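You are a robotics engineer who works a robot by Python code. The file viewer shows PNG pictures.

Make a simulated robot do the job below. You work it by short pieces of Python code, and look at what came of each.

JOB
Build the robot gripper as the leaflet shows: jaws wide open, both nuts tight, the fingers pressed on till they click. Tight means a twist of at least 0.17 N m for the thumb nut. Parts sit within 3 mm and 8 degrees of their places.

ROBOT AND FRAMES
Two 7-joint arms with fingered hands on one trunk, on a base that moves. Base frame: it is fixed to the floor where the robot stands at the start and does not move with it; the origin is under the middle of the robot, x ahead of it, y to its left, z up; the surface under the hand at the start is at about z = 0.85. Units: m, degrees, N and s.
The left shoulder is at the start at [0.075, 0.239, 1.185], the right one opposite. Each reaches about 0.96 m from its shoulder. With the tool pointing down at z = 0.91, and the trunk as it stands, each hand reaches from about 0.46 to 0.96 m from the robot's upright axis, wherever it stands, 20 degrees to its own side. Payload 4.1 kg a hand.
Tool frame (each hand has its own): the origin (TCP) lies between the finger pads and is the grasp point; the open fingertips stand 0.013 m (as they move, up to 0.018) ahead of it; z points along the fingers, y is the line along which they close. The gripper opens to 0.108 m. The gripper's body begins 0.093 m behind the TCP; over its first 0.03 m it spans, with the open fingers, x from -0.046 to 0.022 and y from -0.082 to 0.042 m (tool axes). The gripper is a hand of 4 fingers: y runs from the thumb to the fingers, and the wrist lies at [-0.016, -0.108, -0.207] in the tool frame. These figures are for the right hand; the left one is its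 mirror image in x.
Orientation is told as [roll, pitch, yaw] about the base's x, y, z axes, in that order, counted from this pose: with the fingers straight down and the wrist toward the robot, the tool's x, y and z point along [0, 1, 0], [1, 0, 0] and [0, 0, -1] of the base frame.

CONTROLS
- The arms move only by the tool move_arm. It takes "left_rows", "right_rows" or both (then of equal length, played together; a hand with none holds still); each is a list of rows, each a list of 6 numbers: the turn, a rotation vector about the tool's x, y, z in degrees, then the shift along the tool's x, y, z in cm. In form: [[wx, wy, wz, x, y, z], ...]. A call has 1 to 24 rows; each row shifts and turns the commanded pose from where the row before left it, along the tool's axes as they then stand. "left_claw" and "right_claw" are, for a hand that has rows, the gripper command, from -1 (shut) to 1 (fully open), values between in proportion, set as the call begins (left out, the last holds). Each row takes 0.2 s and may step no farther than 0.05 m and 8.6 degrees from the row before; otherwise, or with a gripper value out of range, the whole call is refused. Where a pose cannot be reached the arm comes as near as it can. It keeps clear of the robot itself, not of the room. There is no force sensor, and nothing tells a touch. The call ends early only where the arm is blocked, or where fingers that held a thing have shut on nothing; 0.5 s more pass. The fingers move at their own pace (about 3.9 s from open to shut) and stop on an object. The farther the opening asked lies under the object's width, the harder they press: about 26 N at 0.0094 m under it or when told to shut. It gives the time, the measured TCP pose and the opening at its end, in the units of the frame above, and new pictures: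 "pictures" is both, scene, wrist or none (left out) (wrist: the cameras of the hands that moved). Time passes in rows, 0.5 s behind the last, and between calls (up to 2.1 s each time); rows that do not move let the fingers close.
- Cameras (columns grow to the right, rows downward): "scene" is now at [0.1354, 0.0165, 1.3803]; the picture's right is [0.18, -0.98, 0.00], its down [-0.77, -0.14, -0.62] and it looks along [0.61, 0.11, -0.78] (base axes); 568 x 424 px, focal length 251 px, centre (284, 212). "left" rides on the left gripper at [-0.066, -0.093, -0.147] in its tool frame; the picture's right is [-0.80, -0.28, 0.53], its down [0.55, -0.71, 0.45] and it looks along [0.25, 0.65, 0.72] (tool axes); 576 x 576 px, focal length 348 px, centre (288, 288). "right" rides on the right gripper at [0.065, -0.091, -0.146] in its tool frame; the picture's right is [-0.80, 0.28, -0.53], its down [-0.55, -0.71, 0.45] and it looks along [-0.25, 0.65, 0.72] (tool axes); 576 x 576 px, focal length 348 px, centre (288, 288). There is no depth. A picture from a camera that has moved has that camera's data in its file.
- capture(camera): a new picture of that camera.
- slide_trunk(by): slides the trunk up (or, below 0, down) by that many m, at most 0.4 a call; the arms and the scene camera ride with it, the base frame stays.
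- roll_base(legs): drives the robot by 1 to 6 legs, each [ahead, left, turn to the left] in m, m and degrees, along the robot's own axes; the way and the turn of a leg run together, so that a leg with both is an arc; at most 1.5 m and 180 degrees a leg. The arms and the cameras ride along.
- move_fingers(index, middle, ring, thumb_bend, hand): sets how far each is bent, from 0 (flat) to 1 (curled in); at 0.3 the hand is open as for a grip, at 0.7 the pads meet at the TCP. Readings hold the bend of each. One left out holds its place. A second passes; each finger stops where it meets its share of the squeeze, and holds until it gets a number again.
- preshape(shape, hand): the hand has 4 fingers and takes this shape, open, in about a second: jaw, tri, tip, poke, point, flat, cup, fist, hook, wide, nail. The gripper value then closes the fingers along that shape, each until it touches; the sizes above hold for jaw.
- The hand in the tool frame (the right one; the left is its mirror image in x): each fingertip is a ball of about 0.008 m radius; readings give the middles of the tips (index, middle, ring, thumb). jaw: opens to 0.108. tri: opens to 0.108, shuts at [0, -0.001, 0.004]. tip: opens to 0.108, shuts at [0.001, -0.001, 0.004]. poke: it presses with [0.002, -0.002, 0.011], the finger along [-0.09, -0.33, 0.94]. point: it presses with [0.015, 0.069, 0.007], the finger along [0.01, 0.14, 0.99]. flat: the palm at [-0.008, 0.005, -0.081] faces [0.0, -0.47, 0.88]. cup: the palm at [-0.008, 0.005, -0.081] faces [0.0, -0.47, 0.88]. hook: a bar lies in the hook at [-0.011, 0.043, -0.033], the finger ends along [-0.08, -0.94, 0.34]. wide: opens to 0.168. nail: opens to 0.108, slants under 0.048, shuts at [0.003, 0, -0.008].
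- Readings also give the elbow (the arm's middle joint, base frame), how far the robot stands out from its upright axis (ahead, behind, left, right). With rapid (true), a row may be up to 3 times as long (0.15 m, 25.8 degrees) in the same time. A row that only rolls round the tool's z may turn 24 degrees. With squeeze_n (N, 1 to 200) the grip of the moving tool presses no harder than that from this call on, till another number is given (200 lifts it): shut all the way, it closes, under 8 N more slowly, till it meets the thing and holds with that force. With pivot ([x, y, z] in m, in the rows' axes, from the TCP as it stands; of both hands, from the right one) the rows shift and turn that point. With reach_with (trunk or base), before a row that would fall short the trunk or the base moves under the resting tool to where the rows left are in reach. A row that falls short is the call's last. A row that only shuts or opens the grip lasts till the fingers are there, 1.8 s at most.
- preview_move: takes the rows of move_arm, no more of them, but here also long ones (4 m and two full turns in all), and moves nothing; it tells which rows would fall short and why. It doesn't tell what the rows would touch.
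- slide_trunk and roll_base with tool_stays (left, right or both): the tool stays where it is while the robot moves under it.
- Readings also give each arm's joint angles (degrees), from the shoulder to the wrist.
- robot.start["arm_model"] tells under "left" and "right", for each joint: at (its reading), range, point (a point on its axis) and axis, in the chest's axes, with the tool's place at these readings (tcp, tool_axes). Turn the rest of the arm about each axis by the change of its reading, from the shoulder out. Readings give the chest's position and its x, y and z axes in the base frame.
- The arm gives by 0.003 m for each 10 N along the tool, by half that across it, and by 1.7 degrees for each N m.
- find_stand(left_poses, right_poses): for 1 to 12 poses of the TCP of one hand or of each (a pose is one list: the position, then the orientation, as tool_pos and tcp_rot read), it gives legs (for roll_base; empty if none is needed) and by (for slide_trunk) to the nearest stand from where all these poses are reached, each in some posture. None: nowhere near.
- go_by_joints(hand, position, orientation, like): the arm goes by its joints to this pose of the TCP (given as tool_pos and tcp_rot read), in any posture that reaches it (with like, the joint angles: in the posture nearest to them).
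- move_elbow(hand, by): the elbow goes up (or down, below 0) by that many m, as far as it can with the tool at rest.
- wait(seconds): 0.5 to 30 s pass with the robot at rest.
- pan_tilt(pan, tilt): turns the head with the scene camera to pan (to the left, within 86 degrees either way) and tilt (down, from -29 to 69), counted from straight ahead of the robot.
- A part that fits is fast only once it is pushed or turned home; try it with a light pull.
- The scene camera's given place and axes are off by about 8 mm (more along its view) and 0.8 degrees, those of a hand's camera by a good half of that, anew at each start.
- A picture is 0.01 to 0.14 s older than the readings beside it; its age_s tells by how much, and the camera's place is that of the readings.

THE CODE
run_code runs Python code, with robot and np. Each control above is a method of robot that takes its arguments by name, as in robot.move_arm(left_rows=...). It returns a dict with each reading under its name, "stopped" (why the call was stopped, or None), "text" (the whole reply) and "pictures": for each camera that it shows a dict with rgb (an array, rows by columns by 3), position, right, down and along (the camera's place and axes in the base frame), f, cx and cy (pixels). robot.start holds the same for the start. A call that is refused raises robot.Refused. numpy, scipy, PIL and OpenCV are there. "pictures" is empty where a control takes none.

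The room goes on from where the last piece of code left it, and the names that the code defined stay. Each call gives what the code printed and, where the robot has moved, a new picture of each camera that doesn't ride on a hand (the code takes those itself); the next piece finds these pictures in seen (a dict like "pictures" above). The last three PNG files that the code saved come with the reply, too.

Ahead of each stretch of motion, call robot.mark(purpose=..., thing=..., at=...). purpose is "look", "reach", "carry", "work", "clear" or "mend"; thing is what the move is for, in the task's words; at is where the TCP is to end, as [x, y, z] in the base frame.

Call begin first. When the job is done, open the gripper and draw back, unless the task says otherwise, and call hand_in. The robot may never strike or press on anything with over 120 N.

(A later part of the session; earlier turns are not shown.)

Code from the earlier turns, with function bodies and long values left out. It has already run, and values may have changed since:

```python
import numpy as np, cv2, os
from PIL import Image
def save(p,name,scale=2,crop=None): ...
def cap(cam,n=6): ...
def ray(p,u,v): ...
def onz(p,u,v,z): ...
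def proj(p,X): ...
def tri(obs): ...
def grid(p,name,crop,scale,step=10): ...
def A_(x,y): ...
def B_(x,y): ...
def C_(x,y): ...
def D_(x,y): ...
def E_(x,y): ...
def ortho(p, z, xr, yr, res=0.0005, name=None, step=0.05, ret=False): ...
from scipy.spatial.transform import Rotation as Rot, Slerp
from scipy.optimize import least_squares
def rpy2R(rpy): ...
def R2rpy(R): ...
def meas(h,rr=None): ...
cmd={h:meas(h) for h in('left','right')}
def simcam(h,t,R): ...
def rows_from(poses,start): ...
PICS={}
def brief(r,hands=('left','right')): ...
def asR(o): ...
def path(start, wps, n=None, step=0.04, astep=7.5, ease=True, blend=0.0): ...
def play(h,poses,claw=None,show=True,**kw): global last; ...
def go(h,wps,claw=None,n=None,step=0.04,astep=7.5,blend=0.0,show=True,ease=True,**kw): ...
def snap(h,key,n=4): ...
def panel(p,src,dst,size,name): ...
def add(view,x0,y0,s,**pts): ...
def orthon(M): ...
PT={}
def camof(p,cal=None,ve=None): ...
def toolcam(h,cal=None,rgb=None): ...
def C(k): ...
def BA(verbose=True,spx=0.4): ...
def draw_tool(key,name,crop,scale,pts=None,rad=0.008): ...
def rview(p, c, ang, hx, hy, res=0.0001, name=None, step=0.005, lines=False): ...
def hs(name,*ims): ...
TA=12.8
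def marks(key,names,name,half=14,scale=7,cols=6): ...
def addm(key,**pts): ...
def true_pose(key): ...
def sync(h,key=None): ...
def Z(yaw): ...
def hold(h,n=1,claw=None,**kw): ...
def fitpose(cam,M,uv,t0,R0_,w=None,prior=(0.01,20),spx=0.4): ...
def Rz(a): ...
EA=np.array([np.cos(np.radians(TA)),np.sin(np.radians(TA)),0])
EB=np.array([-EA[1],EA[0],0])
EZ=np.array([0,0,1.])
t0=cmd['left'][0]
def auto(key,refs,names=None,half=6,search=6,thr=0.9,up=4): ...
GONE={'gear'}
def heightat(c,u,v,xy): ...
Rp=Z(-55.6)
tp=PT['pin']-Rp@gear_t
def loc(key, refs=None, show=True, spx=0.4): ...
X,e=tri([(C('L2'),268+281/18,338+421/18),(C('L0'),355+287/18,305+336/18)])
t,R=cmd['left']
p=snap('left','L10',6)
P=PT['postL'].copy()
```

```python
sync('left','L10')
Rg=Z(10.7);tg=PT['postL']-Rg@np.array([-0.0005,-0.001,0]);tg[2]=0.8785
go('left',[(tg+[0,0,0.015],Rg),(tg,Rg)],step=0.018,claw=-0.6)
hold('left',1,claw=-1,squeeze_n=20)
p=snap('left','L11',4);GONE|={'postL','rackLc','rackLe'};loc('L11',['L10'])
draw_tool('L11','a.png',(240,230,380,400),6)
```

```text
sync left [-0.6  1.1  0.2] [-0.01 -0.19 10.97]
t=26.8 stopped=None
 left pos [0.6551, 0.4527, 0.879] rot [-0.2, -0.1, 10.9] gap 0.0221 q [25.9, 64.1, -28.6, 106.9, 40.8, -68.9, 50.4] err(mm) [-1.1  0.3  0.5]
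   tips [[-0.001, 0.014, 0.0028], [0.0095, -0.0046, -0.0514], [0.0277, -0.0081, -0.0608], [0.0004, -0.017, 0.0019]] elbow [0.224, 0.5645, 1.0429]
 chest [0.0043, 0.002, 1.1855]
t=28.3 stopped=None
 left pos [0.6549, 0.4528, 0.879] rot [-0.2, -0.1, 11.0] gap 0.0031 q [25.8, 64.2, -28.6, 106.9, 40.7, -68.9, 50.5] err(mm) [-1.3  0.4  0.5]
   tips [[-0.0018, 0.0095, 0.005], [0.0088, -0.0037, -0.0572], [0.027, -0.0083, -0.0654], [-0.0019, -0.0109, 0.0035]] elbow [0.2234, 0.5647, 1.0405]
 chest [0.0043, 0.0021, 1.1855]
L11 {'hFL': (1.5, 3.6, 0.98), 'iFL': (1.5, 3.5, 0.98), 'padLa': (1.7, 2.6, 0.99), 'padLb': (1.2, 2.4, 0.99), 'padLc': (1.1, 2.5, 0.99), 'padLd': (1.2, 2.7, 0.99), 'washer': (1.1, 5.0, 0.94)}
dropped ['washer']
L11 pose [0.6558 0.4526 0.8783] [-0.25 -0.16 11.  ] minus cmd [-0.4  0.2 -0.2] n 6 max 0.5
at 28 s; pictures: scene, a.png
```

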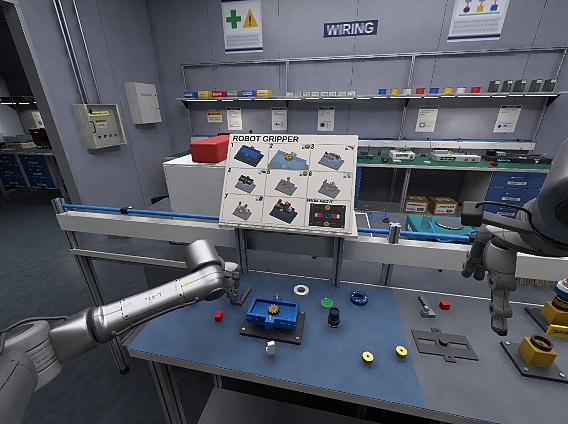

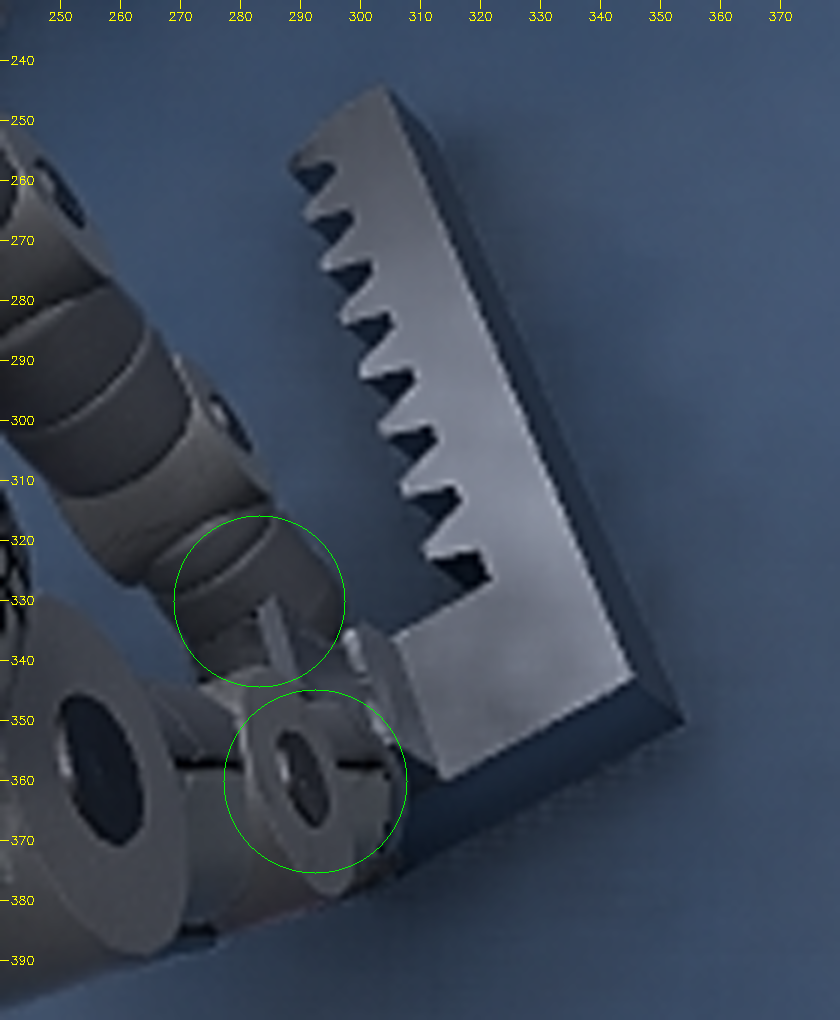

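```python
RM={'c':(-0.008,-0.0272,0),'e':(0.073,-0.0272,0),'cb':(-0.008,-0.0272,-0.01),'eb':(0.073,-0.0272,-0.01),'in':(0.0083,-0.018,0)}
for i in range(8): RM['t%d'%i]=(0.0148+i*0.007854,-0.0126,0)
def fitrack(key,x0,y0,s,t0,yaw0,prior=(0.01,10),**pts):
    return fitpose(C(key),[RM[k] for k in pts],np.array(list(pts.values()))/s+[x0,y0],np.array(t0),Rz(yaw0) if np.isscalar(yaw0) else yaw0,prior=prior)
P=PT['postL'].copy();P[2]=0.8605
g,Rk=fitrack('L11',240,230,6,P,10.7,prior=([0.01,0.01,0.0005],[3,3,10]),c=(635,676),e=(384,85),cb=(684,720),t0=(424,552),t1=(401,489),t2=(379,431),t3=(358,375),t4=(339,320),t5=(320,267))
t,R=true_pose('L11');rack_t=R.T@(g-t);rack_R=R.T@Rk;print(rack_t)
HC=PT['pin'].copy()
Rp=Rz(TA-90-Rot.from_matrix(Rk).as_euler('xyz',degrees=True)[2])@cmd['left'][1]
tp=HC+0.0495*EB-Rp@rack_t;tp[2]=0.952
robot.mark(purpose='carry',thing='left rack into the housing',at=[float(tp[0]),float(tp[1]),0.926])
t0=cmd['left'][0]
go('left',[(t0+[0,0,0.025],Rg),(t0+[0,0,0.085],Z(0)),(tp+[0.003,0.012,0.018],Rp),(tp,Rp)],step=0.022,astep=7,blend=0.8)
p=snap('left','L12',6);loc('L12',['L5','L9'])
grid(p,'a.png',(180,160,480,460),4)
```

```text
Traceback (most recent call last):
  File "code27", line 7, in <module>
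    g,Rk=fitrack('L11',240,230,6,P,10.7,prior=([0.01,0.01,0.0005],[3,3,10]),c=(635,676),e=(384,85),cb=(684,720),t0=(424,552),t1=(401,489),t2=(379,431),t3=(358,375),t4=(339,320),t5=(320,267))
         ~~~~~~~^^^^^^^^^^^^^^^^^^^^^^^^^^^^^^^^^^^^^^^^^^^^^^^^^^^^^^^^^^^^^^^^^^^^^^^^^^^^^^^^^^^^^^^^^^^^^^^^^^^^^^^^^^^^^^^^^^^^^^^^^^^^^^^^^^^^^^^^^^^^^^^^^^^^^^^^^^^^^^^^^^^^^^^^^^^^^^
TypeError: fitrack() got multiple values for argument 't0'
at 28 s; pictures: none, as the robot has not moved
```

```python
def fitrack(key,x0,y0,s,pos0,yaw0,prior=(0.01,10),**pts):
    return fitpose(C(key),[RM[k] for k in pts],np.array(list(pts.values()))/s+[x0,y0],np.array(pos0),Rz(yaw0) if np.isscalar(yaw0) else yaw0,prior=prior)
def yawof(R): return Rot.from_matrix(R).as_euler('xyz',degrees=True)[2]
P=PT['postL'].copy();P[2]=0.8605
g,Rk=fitrack('L11',240,230,6,P,10.7,prior=([0.01,0.01,0.0005],[3,3,10]),c=(635,676),e=(384,85),cb=(684,720),t0=(424,552),t1=(401,489),t2=(379,431),t3=(358,375),t4=(339,320),t5=(320,267))
t,R=true_pose('L11');rack_t=R.T@(g-t);rack_R=R.T@Rk;print(rack_t)
assert abs(yawof(Rk)-10.7)<6 and np.linalg.norm(rack_t[:2])<0.004
HC=PT['pin'].copy()
Rp=Rz(TA-90-yawof(Rk))@cmd['left'][1]
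tp=HC+0.0495*EB-Rp@rack_t;tp[2]=0.954
robot.mark(purpose='carry',thing='left rack into the housing',at=[float(tp[0]),float(tp[1]),0.926])
t0=cmd['left'][0]
go('left',[(t0+[0,0,0.025],Rg),(t0+[0,0,0.09],Z(0)),(tp+[0.003,0.012,0.018],Rp),(tp,Rp)],step=0.022,astep=7,blend=0.8)
p=snap('left','L12',6);loc('L12',['L5','L9'])
grid(p,'a.png',(180,160,480,460),4)
```

```text
fit t [0.6549 0.4512 0.8608] eul [1.  0.3 8.8] sd [0.3 0.2 0.5] [1.  0.3 0.2] res [ 0.4  0.3 -0.  -0.2 -0.7 -0.7  0.   0.2  0.   0.3  0.1  0.   0.1 -0.1  0.   0.   0.   0.2]
[-0.0012 -0.0012  0.0176]
t=32.2 stopped=None
 left pos [0.6204, 0.3451, 0.9549] rot [-0.2, 0.0, -75.1] gap 0.0029 q [41.0, 64.7, -24.7, 99.6, 100.9, -79.7, -40.7] err(mm) [-1.2 -0.1  0.9]
   tips [[-0.0011, 0.0088, 0.0052], [0.0089, -0.0022, -0.0622], [0.0265, -0.0037, -0.0713], [-0.0019, -0.0089, 0.0023]] elbow [0.2802, 0.5514, 1.0952]
 chest [0.0047, 0.002, 1.1855]
L12 {'boltNL': (-1.0, -1.0, 0.95), 'boltNR': (-0.3, -0.8, 0.95), 'boltFL': (-0.3, -1.6, 0.96), 'hFL': (-0.3, -1.1, 0.92), 'hNL': (-0.9, -1.3, 0.91), 'iFL': (-0.5, -1.9, 0.98), 'iNR': (-0.3, -0.3, 0.98), 'nut1': (-0.1, -0.7, 0.95), 'nut2': (0.0, -0.7, 0.96), 'knob': (-0.2, -0.1, 0.9), 'holeN': (-0.1, -0.5, 0.94), 'holeF': (0.1, -0.5, 0.97), 'padR': (-0.1, -0.1, 0.98)}
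L12 pose [0.6207 0.3448 0.9538] [ -0.21   0.03 -75.22] minus cmd [-0.9 -0.4 -0.2] n 13 max 0.6
at 32 s; pictures: scene, a.png
```

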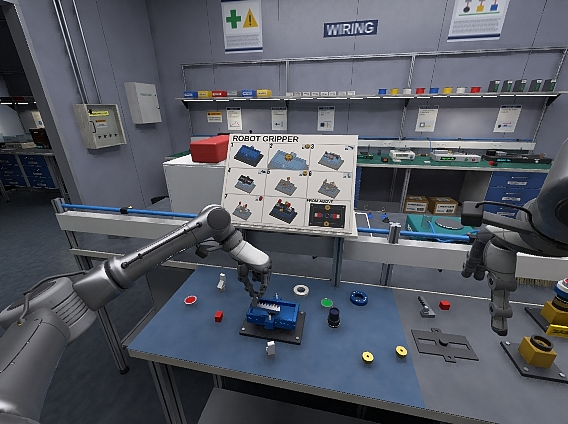

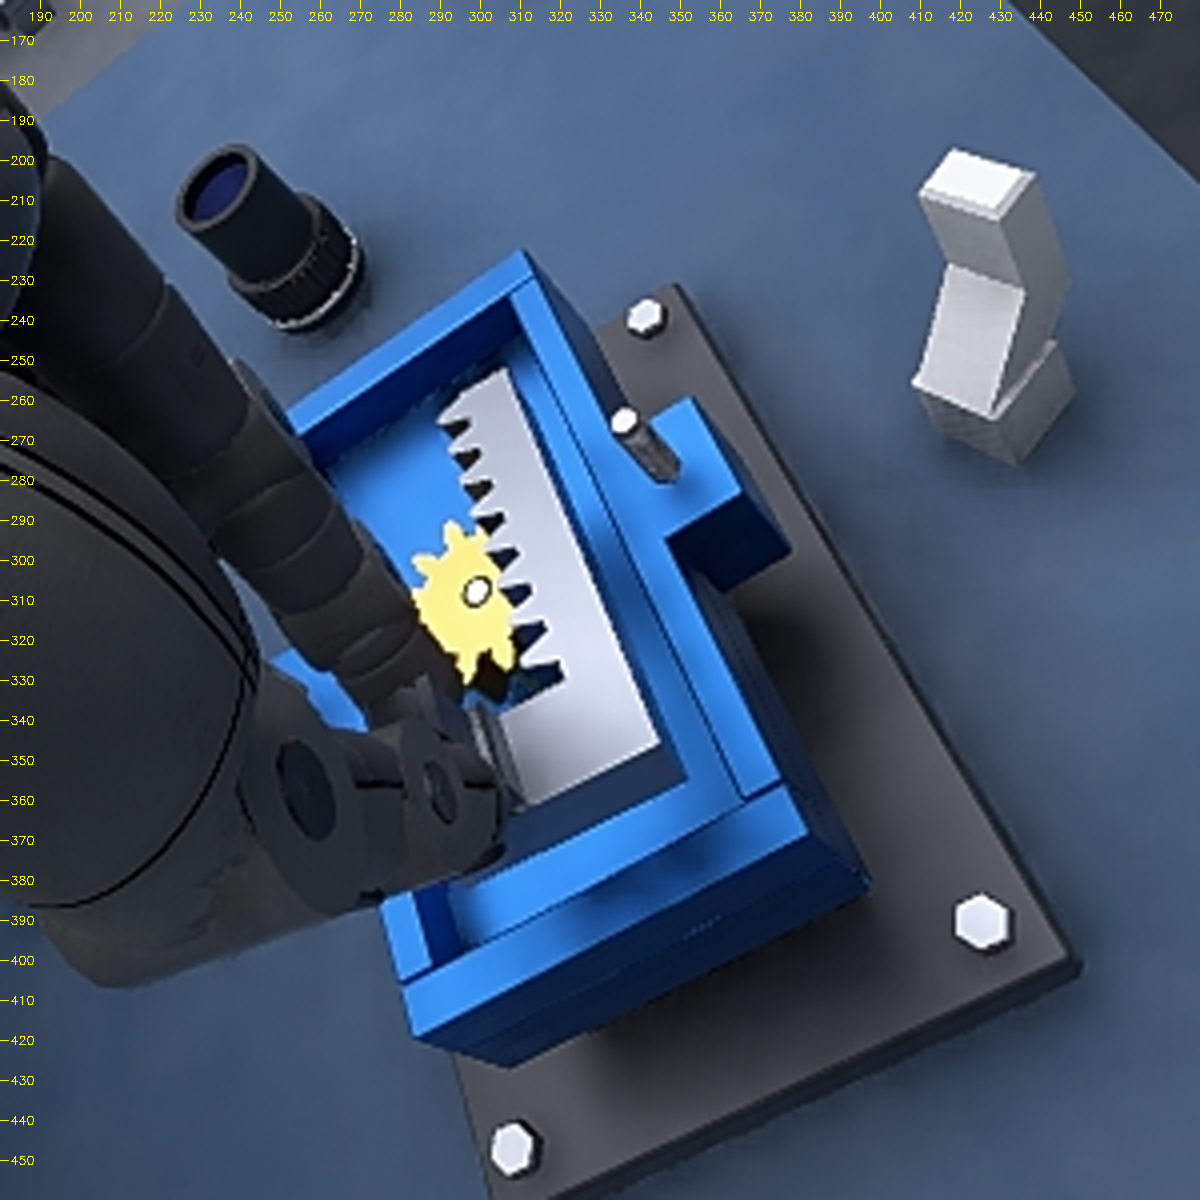

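```python
from scipy.ndimage import map_coordinates, gaussian_filter
def edgefit(cam,edges,t0,R0_,prior=(0.005,8),ranges=(4,3,2,1.5,1.5),spx=0.5,minmag=4,pivot=None,mask=None,show=True,tinit=None,Rinit=None):
    im=np.stack([gaussian_filter(cam['rgb'][...,k].astype(float),0.6) for k in range(3)])
    pt=np.broadcast_to(prior[0],3);pr=np.radians(np.broadcast_to(prior[1],3))
    pv=np.zeros(3) if pivot is None else np.array(pivot,float)
    t0=np.array(t0,float)
    def pose(x):
        R=Rot.from_rotvec(x[3:]).as_matrix()@R0_;return t0+R0_@pv+x[:3]-R@pv,R
    P=[];D=[]
    for a,b in edges:
        a=np.array(a,float);b=np.array(b,float);L=np.linalg.norm(proj(cam,t0+R0_@a)-proj(cam,t0+R0_@b));n=max(1,int(L/1.5))
        for s in (np.arange(n)+0.5)/n:
            if n>4 and (s*L<1 or (1-s)*L<1): continue
            P.append(a+(b-a)*s);D.append((b-a)/np.linalg.norm(b-a))
    P=np.array(P);D=np.array(D);x=np.zeros(6)
    if tinit is not None: x=np.r_[tinit+Rinit@pv-t0-R0_@pv,Rot.from_matrix(Rinit@R0_.T).as_rotvec()]
    for rg in ranges:
        t,R=pose(x);uv=proj(cam,t+P@R.T);d=proj(cam,t+(P+D*1e-4)@R.T)-uv;d/=np.linalg.norm(d,axis=1)[:,None];N=np.c_[-d[:,1],d[:,0]]
        ss=np.arange(-rg,rg+0.01,0.1);Q=uv[:,None]+ss[None,:,None]*N[:,None]-0.5
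        smp=lambda Q:np.stack([map_coordinates(im[k],[Q[...,1],Q[...,0]],order=3,mode='nearest') for k in range(3)],-1)
        G=np.linalg.norm(smp(Q+0.5*N[:,None])-smp(Q-0.5*N[:,None]),axis=-1)
        j=(G*np.exp(-0.5*(ss/rg/1.0)**2)[None]).argmax(1) if rg>2 else G.argmax(1)
        ok=(G[np.arange(len(j)),j]>minmag)&(j>0)&(j<len(ss)-1)
        if mask is not None: ok&=mask(uv)
        tg=uv+ss[j][:,None]*N
        def f(x):
            t,R=pose(x);e=(((proj(cam,t+P@R.T)-tg)*N).sum(1))[ok]/spx
            return np.r_[np.sign(e)*np.sqrt(np.log1p(e*e)),x[:3]/pt,x[3:]/pr]
        s=least_squares(f,x,x_scale=0.001);x=s.x
    t,R=pose(x);sd=np.sqrt(np.diag(np.linalg.inv(s.jac.T@s.jac)))
    if show: print('edgefit',t,Rot.from_matrix(R).as_euler('xyz',degrees=True).round(2),'sd',(sd[:3]*1000).round(2),np.degrees(sd[3:]).round(2),'n',ok.sum(),len(ok),'med',np.median(np.abs(s.fun[:-6])*spx).round(2),'dpivot',(x[:3]*1000).round(1))
    return t,R
def overlay(cam,items,name,crop=None,scale=6):
    if crop is None:
        uv=np.concatenate([proj(cam,t+np.array(e,float).reshape(-1,3)@R.T) for e,t,R in items]);lo=np.maximum(uv.min(0)-15,0).astype(int);hi=(uv.max(0)+15).astype(int);crop=(lo[0],lo[1],hi[0],hi[1])
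    grid(cam,name,crop,scale);im=np.array(Image.open(name))
    for e,t,R in items:
        for a,b in e:
            A,B=((proj(cam,t+np.array([a,b],float)@R.T)-crop[:2])*scale-0.5).round().astype(int);cv2.line(im,tuple(map(int,A)),tuple(map(int,B)),(0,255,0),1)
    Image.fromarray(im).save(name);return im
def poly(pts,closed=False):
    pts=[np.array(p,float)/1000 for p in pts];return list(zip(pts,pts[1:]+(pts[:1] if closed else [])))
RE=poly([(73,-18,0),(73,-27.2,0),(-8,-27.2,0),(-8,-8,0)])+poly([(8.3,-17,0),(8.3,-8,0)])+poly([(-8,-27.2,-10),(-8,-4,-10)])+poly([(-8,-27.2,-10),(20,-27.2,-10)])
for i in range(8):
    x=14.8+7.854*i;RE+=poly([(x-2.5,-17.6,0),(x-0.85,-13.1,0)])+poly([(x+2.5,-17.6,0),(x+0.85,-13.1,0)])
t,R=true_pose('L12')
g,Rk=fitrack('L12',180,160,4,t+R@rack_t,R@rack_R,prior=(0.002,10),c=(659,740),e=(504,366),cb=(689,778),t0=(519,665),t1=(505,624),t2=(493,587))
g,Rk=edgefit(C('L12'),RE,t+R@rack_t,R@rack_R,prior=(0.0007,8),pivot=(0,0,0.014),tinit=g,Rinit=Rk,ranges=(2,1.5,1.5))
def H(X): X=np.array(X)-HC;return (np.array([X@EA,X@EB,X[2]])*1000).round(1)
print({k:H(g+Rk@RM[k]) for k in('c','e','cb','eb')})
overlay(C('L12'),[(RE,g,Rk)],'a.png',scale=8)
P=PT['postL'].copy();P[2]=0.8605
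g0,Rk0=edgefit(C('L10'),RE,P,Rz(10.7),prior=([0.005,0.005,0.0005],8),ranges=(2,1.5,1.5))
g1,Rk1=edgefit(C('L11'),RE,P,Rz(8.8),prior=([0.005,0.005,0.0005],8),ranges=(2,1.5,1.5))
overlay(C('L10'),[(RE,g0,Rk0)],'b.png',scale=8);
```

```text
fit t [0.6196 0.3482 0.9384] eul [  2.9   5.4 -76.6] sd [0.5 0.7 1.2] [0.5 1.1 0.2] res [ 0.   0.8  0.   0.2 -0.1 -0.8  0.  -0.2  0.1  0.1 -0.1 -0.2]
edgefit [0.6199 0.3476 0.9377] [  4.32   5.15 -76.56] sd [0.23 0.26 0.56] [0.22 0.4  0.09] n 213 213 med 0.1 dpivot [0.2 0.7 1.4]
{'c': array([-27.2,  58.9,  28.9]), 'e': array([-26.3, -21.8,  21.6]), 'cb': array([-26.4,  59.8,  19. ]), 'eb': array([-25.5, -20.9,  11.7])}
edgefit [0.6548 0.4517 0.8613] [-1.29  0.22 10.64] sd [0.23 0.14 0.47] [0.51 0.22 0.11] n 200 201 med 0.11 dpivot [-0.5 -0.   0.8]
edgefit [0.6544 0.4509 0.8608] [-2.11  0.5   8.62] sd [0.28 0.17 0.48] [0.41 0.2  0.1 ] n 194 213 med 0.1 dpivot [-0.9 -0.8  0.3]
at 32 s; pictures: a.png, b.png
```

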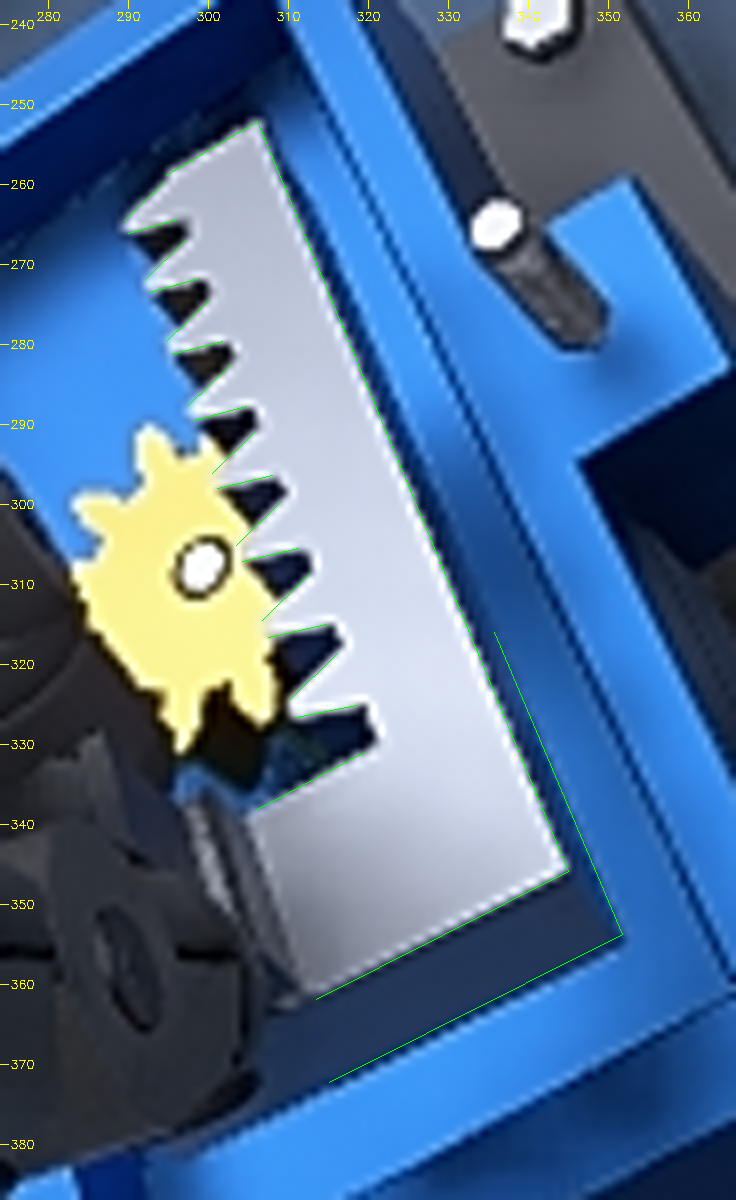

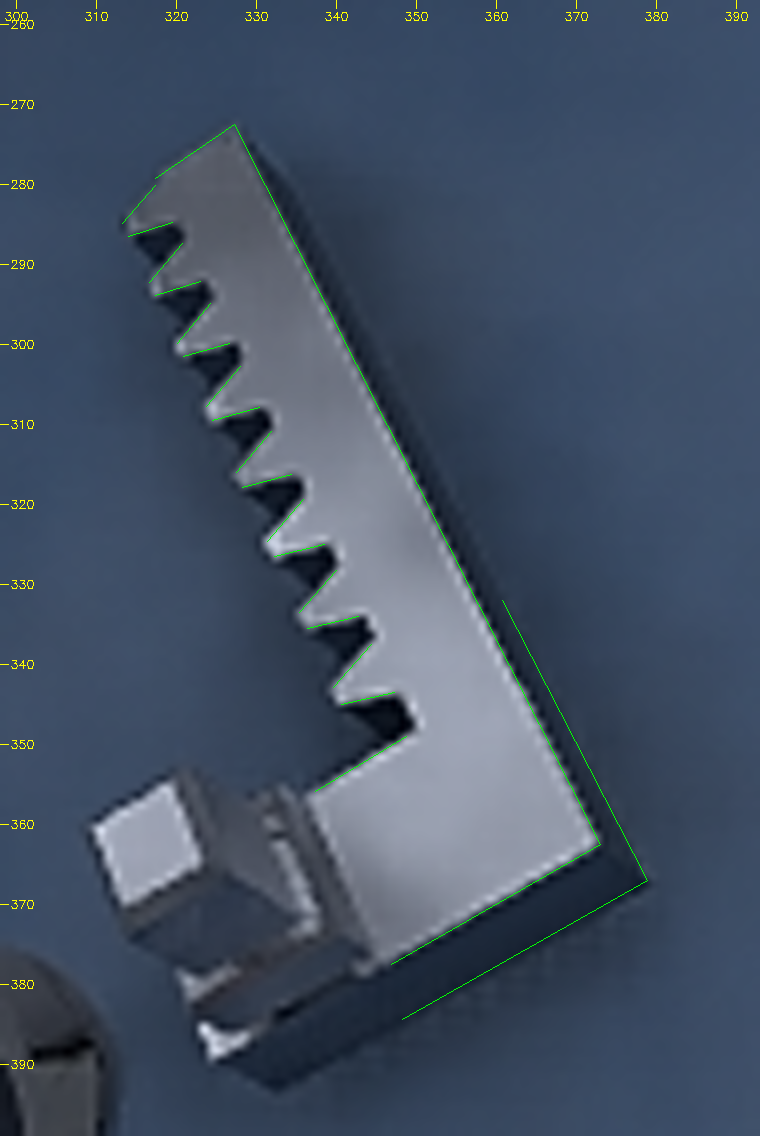

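```python
def place_pose(key,g,Rk,gT,RT):
    t,R=true_pose(key);D=RT@Rk.T;return gT+D@(t-g),D@R
def Rx(a): return Rot.from_euler('x',a,degrees=True).as_matrix()
def Ry(a): return Rot.from_euler('y',a,degrees=True).as_matrix()
t,R=true_pose('L12')
g,Rk=edgefit(C('L12'),RE,t+R@rack_t,R@rack_R,prior=(0.0004,8),pivot=(0,0,0.014),tinit=g,Rinit=Rk,ranges=(2,1.5,1.5))
rack_t2=R.T@(g-t);rack_R2=R.T@Rk
gT=HC+0.0494*EB+0.0002*EA+0.0145*EZ;RT=Rz(TA-90)@Rx(-0.7)
tp,Rp=place_pose('L12',g,Rk,gT,RT);print(tp,R2rpy(Rp))
sync('left','L12')
go('left',[((cmd['left'][0]+tp)/2,Rp),(tp,Rp)],n=3,ease=False,step=0.006,astep=3)
p=snap('left','L13',6);t,R=loc('L13',['L12'])
g,Rk=edgefit(C('L13'),RE,t+R@rack_t,R@rack_R,prior=(0.0004,8),pivot=(0,0,0.014),tinit=t+R@rack_t2,Rinit=R@rack_R2,ranges=(3,2,1.5,1.5))
print({k:H(g+Rk@RM[k]) for k in('c','e','cb','eb')})
overlay(C('L13'),[(RE,g,Rk)],'a.png',crop=(250,210,390,400),scale=6);
```

```text
edgefit [0.6203 0.347  0.9368] [  4.4    4.87 -76.61] sd [0.16 0.17 0.34] [0.16 0.39 0.09] n 208 213 med 0.11 dpivot [0.5 0.2 0.5]
[0.622  0.3455 0.9391] [ -5.442   -4.6895 -75.3808]
sync left [-0.9 -0.4 -0.2] [ -0.21   0.03 -75.22]
t=33.3 stopped=None
 left pos [0.6223, 0.3452, 0.9407] rot [-5.1, -4.6, -75.5] gap 0.0029 q [40.8, 62.3, -23.6, 93.1, 105.9, -81.6, -44.7] err(mm) [ 0.3 -0.3  1.6]
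   tips [[-0.0011, 0.0088, 0.0052], [0.0089, -0.0022, -0.0622], [0.0265, -0.0037, -0.0713], [-0.0019, -0.0089, 0.0023]] elbow [0.2855, 0.5456, 1.0833]
 chest [0.0048, 0.0019, 1.1855]
L13 {'boltNL': (-1.8, -0.4, 0.97), 'boltNR': (-0.9, 0.3, 0.98), 'boltFL': (-1.4, -0.8, 0.97), 'hFL': (-1.4, -0.9, 0.98), 'hNL': (-1.7, -0.9, 0.99), 'iFL': (-1.2, -1.2, 0.99), 'iNR': (-0.9, 0.3, 0.99), 'nut1': (-0.5, 0.8, 0.98), 'nut2': (-0.5, 0.9, 0.97), 'knob': (-0.2, 1.2, 0.94), 'holeN': (-0.3, 1.0, 0.97), 'holeF': (-0.3, 0.7, 0.98), 'padR': (-0.3, 0.6, 0.99)}
L13 pose [0.6229 0.3447 0.9402] [ -5.06  -4.57 -75.58] minus cmd [ 0.9 -0.8  1.1] n 13 max 1.1
edgefit [0.6216 0.3453 0.9231] [  0.42   0.2  -77.29] sd [0.15 0.2  0.33] [0.16 0.46 0.1 ] n 197 213 med 0.18 dpivot [0.5 0.2 0.5]
{'c': array([-26. ,  56.5,  15.4]), 'e': array([-26.2, -24.5,  15.2]), 'cb': array([-26. ,  56.6,   5.4]), 'eb': array([-26.1, -24.4,   5.2])}
at 33 s; pictures: scene, a.png
```

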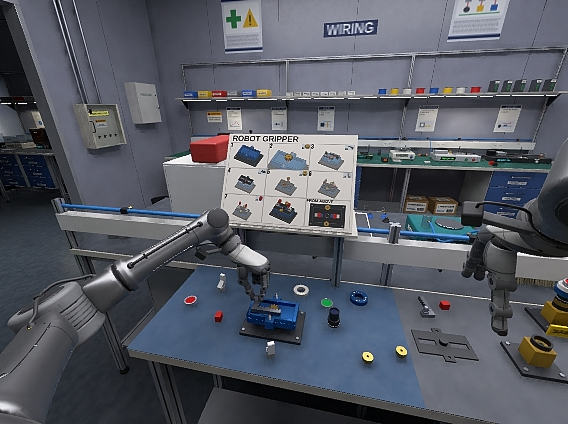

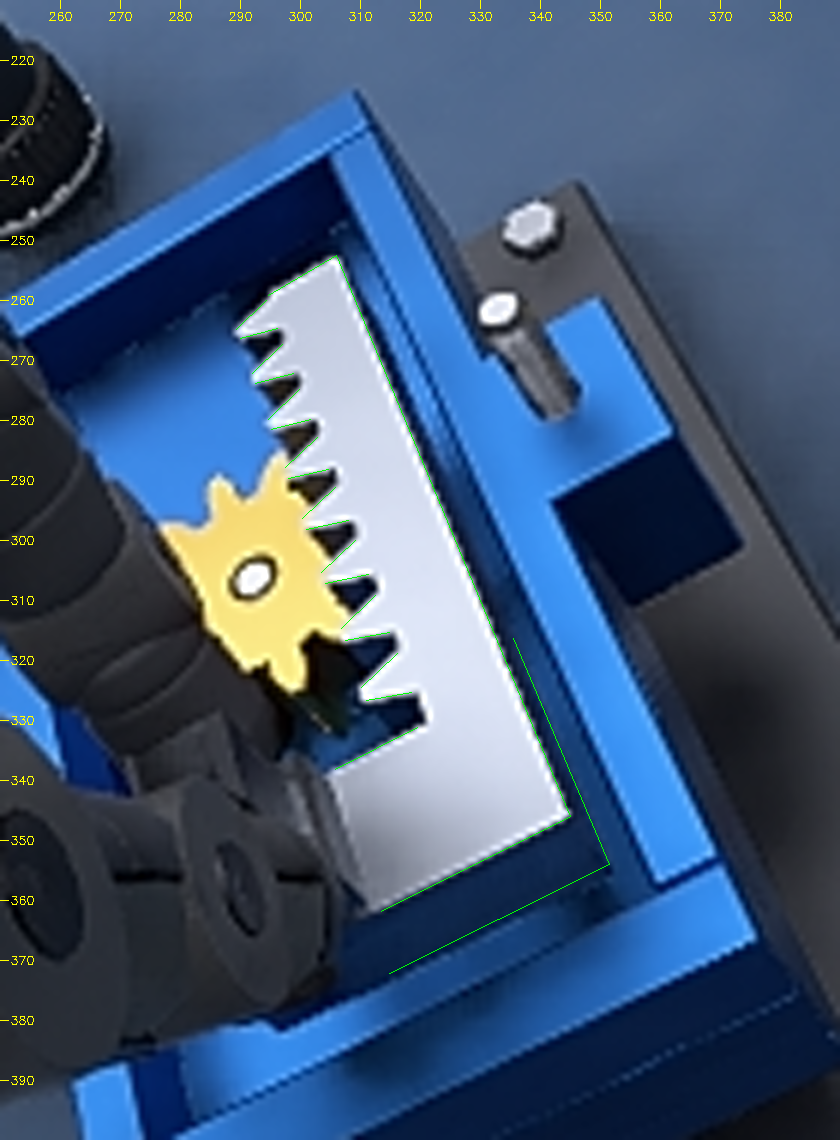

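```python
t,R=true_pose('L13');rack_t2=R.T@(g-t);rack_R2=R.T@Rk
t,R=cmd['left'];t1=t+0.0009*EB-0.0009*EA-0.003*EZ
go('left',[(t1,R),(t1-0.006*EZ,R)],step=0.003,ease=False)
def chk(key,ref,h='left',crop=(250,210,390,400),E=None):
    global g,Rk
    p=snap(h,key,4);t,R=loc(key,[ref]);E=E or RE
    g,Rk=edgefit(C(key),E,t+R@rack_t,R@rack_R,prior=(0.0004,8),pivot=(0,0,0.014),tinit=t+R@rack_t2,Rinit=R@rack_R2,ranges=(4,3,2,1.5,1.5))
    print({k:H(g+Rk@RM[k]) for k in('c','e','cb','eb')},'post',H(g))
    overlay(C(key),[(E,g,Rk)],'a.png',crop=crop,scale=6)
chk('L14','L13')
```

```text
t=34.6 stopped=None
 left pos [0.6221, 0.3475, 0.9308] rot [-5.1, -4.5, -75.5] gap 0.0029 q [40.0, 62.0, -23.8, 92.9, 105.4, -81.1, -45.4] err(mm) [1.2 1.3 0.7]
   tips [[-0.0011, 0.0088, 0.0052], [0.0089, -0.0022, -0.0622], [0.0265, -0.0037, -0.0713], [-0.0019, -0.0089, 0.0023]] elbow [0.2843, 0.5465, 1.0767]
 chest [0.0048, 0.002, 1.1855]
L14 {'boltNL': (1.3, -0.1, 0.96), 'boltNR': (0.7, 0.0, 0.97), 'boltFL': (1.4, -0.1, 0.96), 'hFL': (1.5, 0.1, 0.99), 'hNL': (1.4, -0.0, 0.99), 'iNR': (1.1, 0.1, 0.99), 'nut1': (0.6, 0.0, 0.97), 'nut2': (0.5, -0.0, 0.97), 'knob': (0.6, 0.3, 0.98), 'holeN': (0.5, 0.1, 0.97), 'holeF': (0.3, 0.3, 0.98), 'padR': (0.4, 0.2, 1.0)}
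L14 pose [0.622  0.3466 0.9304] [ -5.03  -4.53 -75.54] minus cmd [1.  0.5 0.3] n 12 max 0.8
edgefit [0.6206 0.3469 0.9132] [  0.82   0.21 -77.38] sd [0.15 0.21 0.34] [0.16 0.5  0.1 ] n 172 213 med 0.1 dpivot [ 0.4 -0.1  0.3]
{'c': array([-26.6,  58.4,   5.3]), 'e': array([-26.8, -22.6,   5. ]), 'cb': array([-26.4,  58.4,  -4.7]), 'eb': array([-26.7, -22.6,  -5. ])} post [ 0.6 50.3  5.6]
at 35 s; pictures: scene, a.png
```

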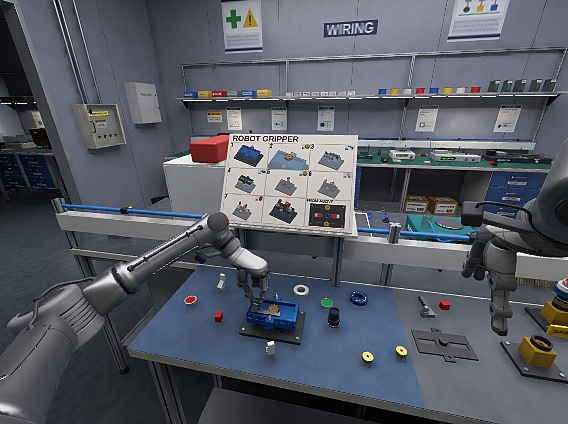

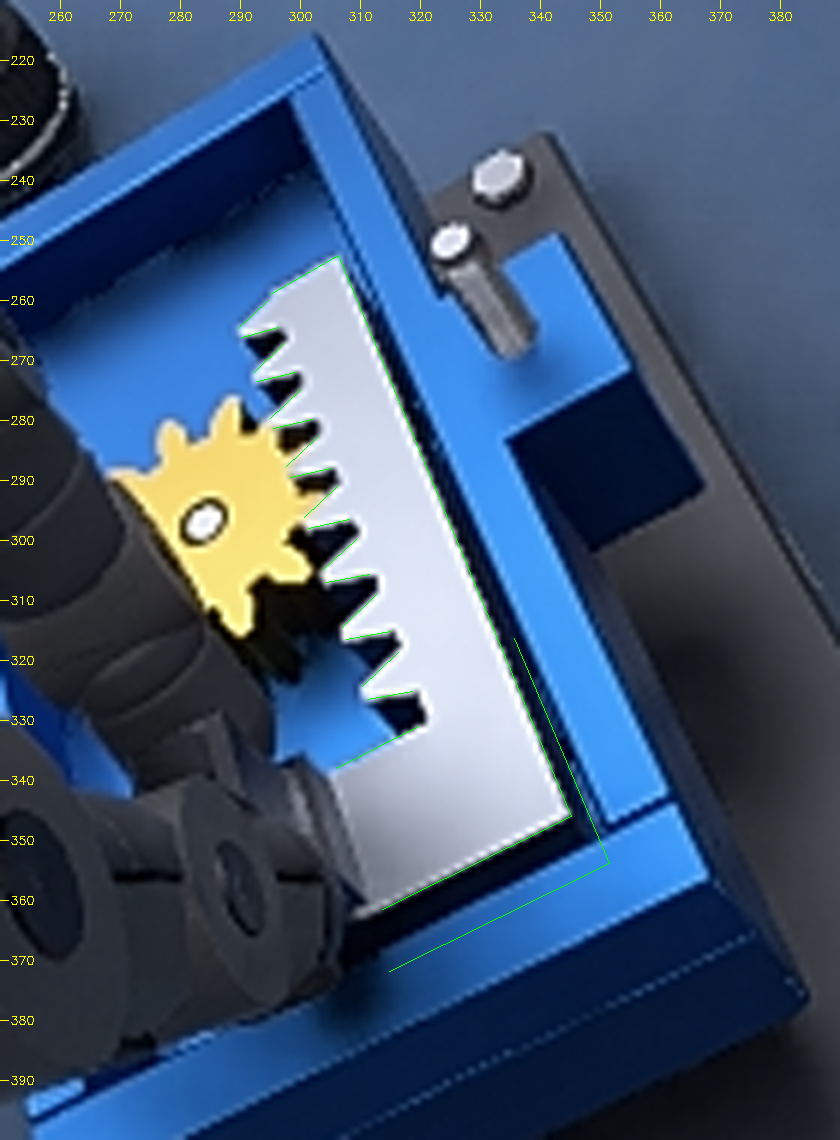

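```python
t,R=cmd['left']
go('left',[(t-0.0058*EZ-0.0004*EB-0.0003*EA,R)],step=0.003,ease=False)
RE_top=[e for e in RE if e[0][2]==0]
chk('L15','L14',E=RE_top)
hs('b.png',rview(C('L15'),PT['pin'],TA,0.045,0.075))
```

```text
t=35.5 stopped=None
 left pos [0.6209, 0.3463, 0.9268] rot [-5.0, -4.5, -75.5] gap 0.0029 q [39.7, 61.7, -23.9, 93.0, 105.1, -80.8, -45.5] err(mm) [0.2 0.6 2.5]
   tips [[-0.0011, 0.0088, 0.0052], [0.0089, -0.0022, -0.0622], [0.0265, -0.0037, -0.0713], [-0.0019, -0.0089, 0.0023]] elbow [0.284, 0.5458, 1.0777]
 chest [0.0044, 0.002, 1.1855]
L15 {'boltNL': (1.0, 0.1, 0.97), 'boltNR': (0.7, 0.1, 0.99), 'boltFL': (0.9, 0.3, 0.97), 'hFL': (1.0, 0.1, 0.98), 'hNL': (1.1, -0.0, 0.99), 'iNR': (0.6, 0.2, 0.99), 'nut1': (0.5, 0.3, 0.97), 'nut2': (0.3, 0.5, 0.98), 'knob': (0.5, 0.4, 0.98), 'holeN': (0.6, 0.2, 0.97), 'holeF': (0.4, 0.5, 0.98), 'padR': (0.4, 0.4, 0.99)}
L15 pose [0.6213 0.3455 0.9267] [ -4.94  -4.48 -75.51] minus cmd [ 0.6 -0.2  2.4] n 12 max 0.8
edgefit [0.62   0.3458 0.9094] [ -0.     0.09 -77.26] sd [0.16 0.24 0.34] [0.18 0.79 0.1 ] n 162 163 med 0.1 dpivot [ 0.6 -0.1  0.3]
{'c': array([-27.5,  57.3,   1.9]), 'e': array([-27.6, -23.7,   1.8]), 'cb': array([-27.5,  57.3,  -8.1]), 'eb': array([-27.6, -23.7,  -8.2])} post [-0.3 49.3  1.9]
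at 35 s; pictures: scene, a.png, b.png
```

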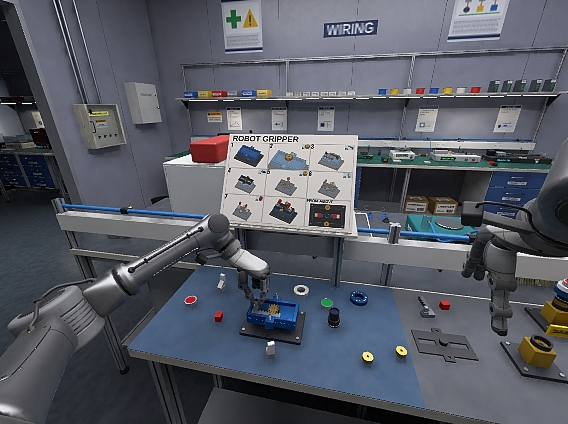

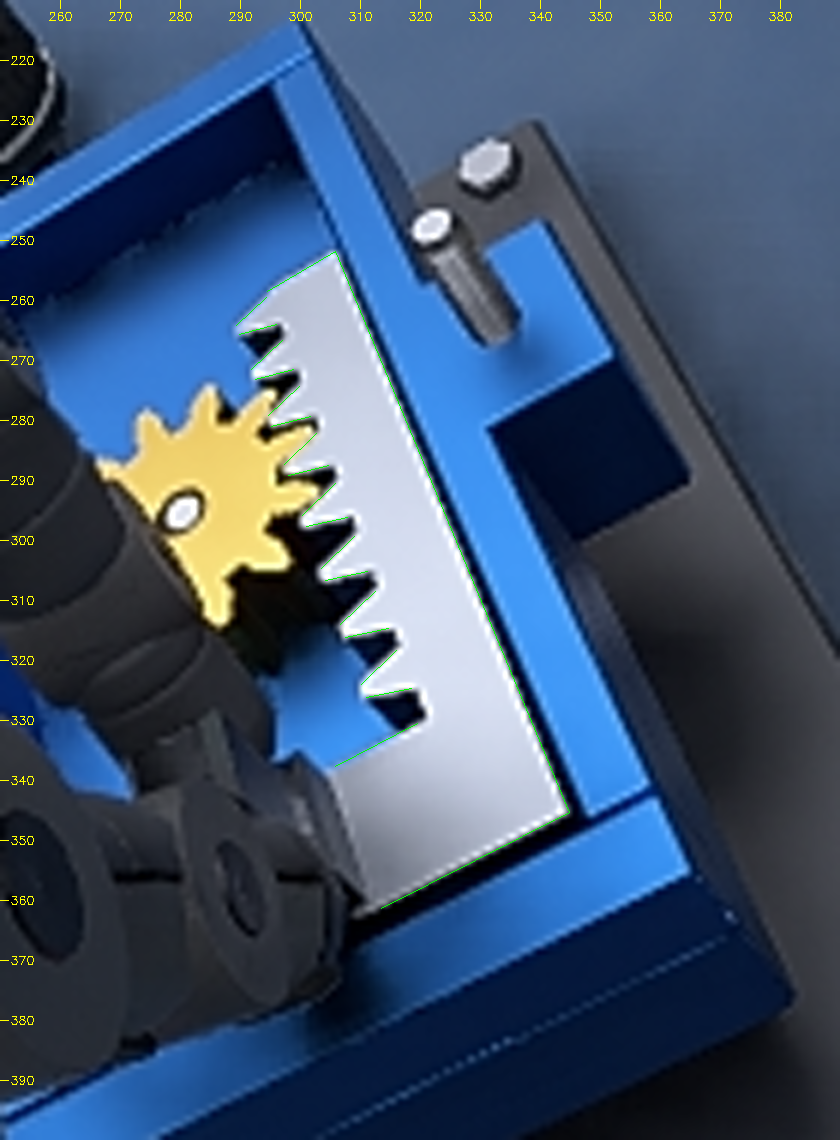

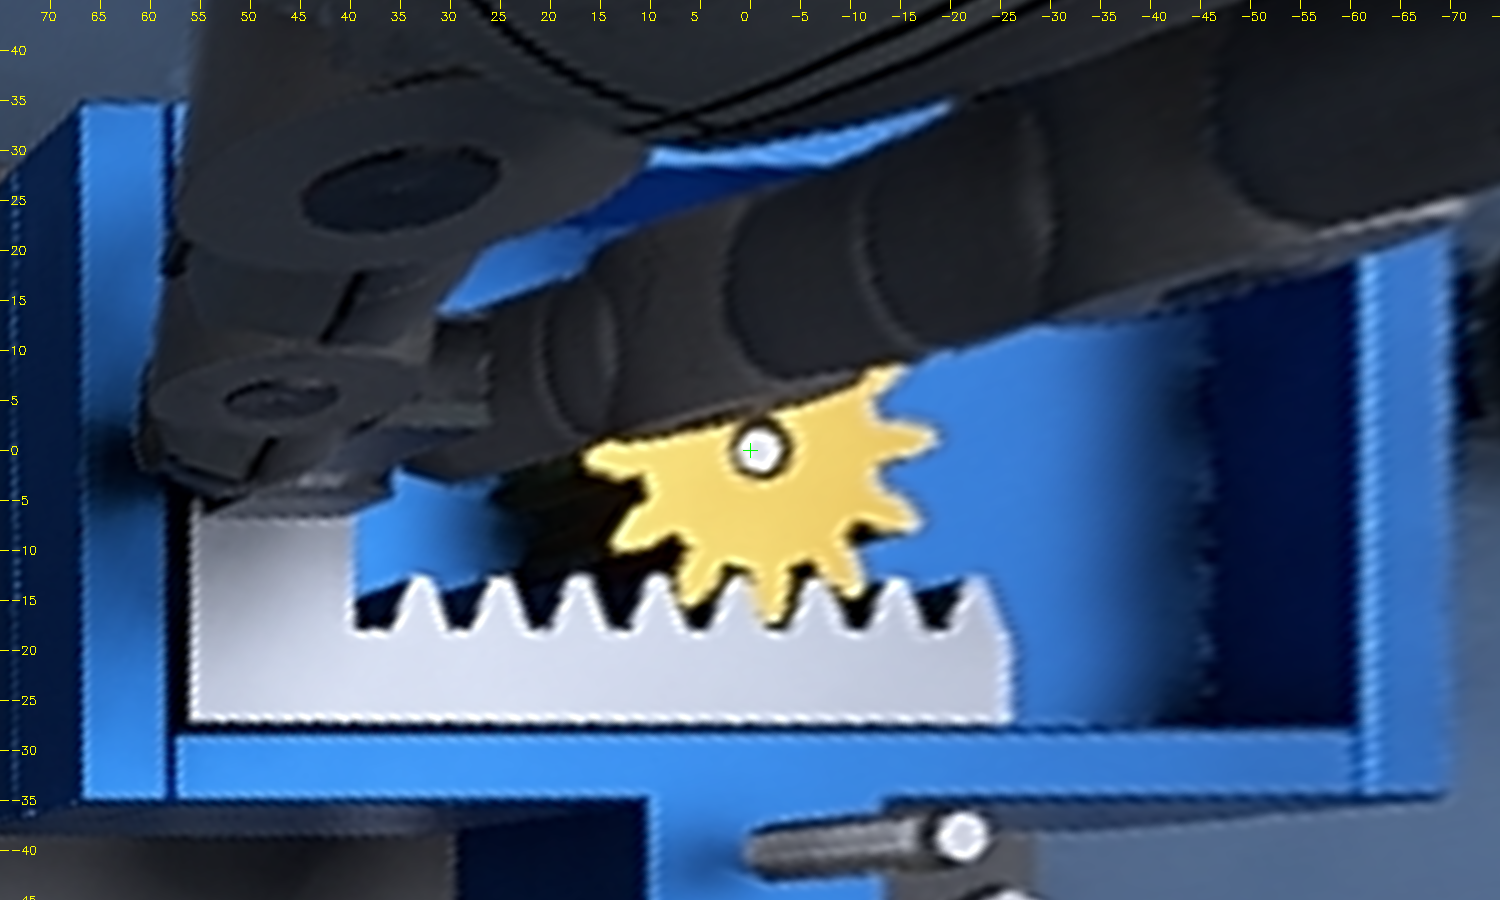

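```python
t,R=cmd['left']
parkL=(np.array([0.625,0.51,0.975]),Z(-50))
c=simcam('left',*parkL);print(proj(c,[PT[k] for k in('hFL','hFR','hNL','hNR','studF')]))
robot.mark(purpose='clear',thing='left rack',at=parkL[0].tolist())
play('left',[(t+0.002*EZ,R)]*3,claw=-0.5)
go('left',[(t+0.03*EZ,R),(t+[0,0.02,0.052],Z(-72)),parkL],step=0.03,blend=0.6)
p=snap('left','L16',6);loc('L16',['L2','L9'])
save(p,'a.png',2)
grid(PICS['R0'],'b.png',(215,225,305,290),10,5)
u,v=proj(C('L12'),(0.87,-0.12,0.86)).astype(int);print(u,v)
grid(PICS['L12'],'c.png',(max(0,u-45),v-45,u+45,v+45),10,5)
```

```text
[[354.7921 218.8261]
 [357.5492 114.4694]
 [442.6079 193.8528]
 [428.4866  82.4256]
 [342.9309 150.5556]]
t=36.6 stopped=None
 left pos [0.6213, 0.3456, 0.9272] rot [-5.1, -4.6, -75.5] gap 0.0245 q [39.7, 61.8, -23.9, 92.9, 105.2, -80.9, -45.6] err(mm) [ 0.6 -0.1  0.9]
   tips [[0.0, 0.0194, 0.0028], [0.0088, -0.0032, -0.0601], [0.0263, -0.007, -0.0662], [0.0016, -0.0204, 0.0029]] elbow [0.2852, 0.544, 1.0755]
 chest [0.0046, 0.0019, 1.1855]
t=38.7 stopped=None
 left pos [0.6242, 0.51, 0.9764] rot [0.2, -0.1, -49.8] gap 0.0293 q [33.4, 75.5, -17.5, 89.4, 101.4, -73.7, -36.5] err(mm) [-0.8  0.   1.4]
   tips [[0.0007, 0.0221, 0.0041], [0.0096, -0.0039, -0.0503], [0.0267, -0.0081, -0.06], [0.0008, -0.0227, 0.0026]] elbow [0.2209, 0.5898, 1.1306]
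 chest [0.0044, 0.0024, 1.1856]
L16 {'boltNL': (-2.4, 1.8, 0.97), 'boltFL': (-1.2, 0.6, 0.96), 'hNL': (-1.5, 1.5, 0.97), 'iFL': (-1.0, 0.5, 0.96), 'iFR': (-0.7, 1.1, 0.97), 'iNR': (-1.1, 2.2, 0.95), 'padLa': (-2.2, 1.2, 0.99), 'green': (-0.8, 0.5, 0.97), 'washer': (-0.3, -0.5, 0.98), 'ring': (-0.4, 0.0, 0.96)}
L16 pose [0.6242 0.5093 0.9757] [  0.14  -0.23 -49.92] minus cmd [-0.8 -0.7  0.7] n 10 max 1.1
175 158
at 39 s; pictures: scene, a.png, b.png, c.png
```

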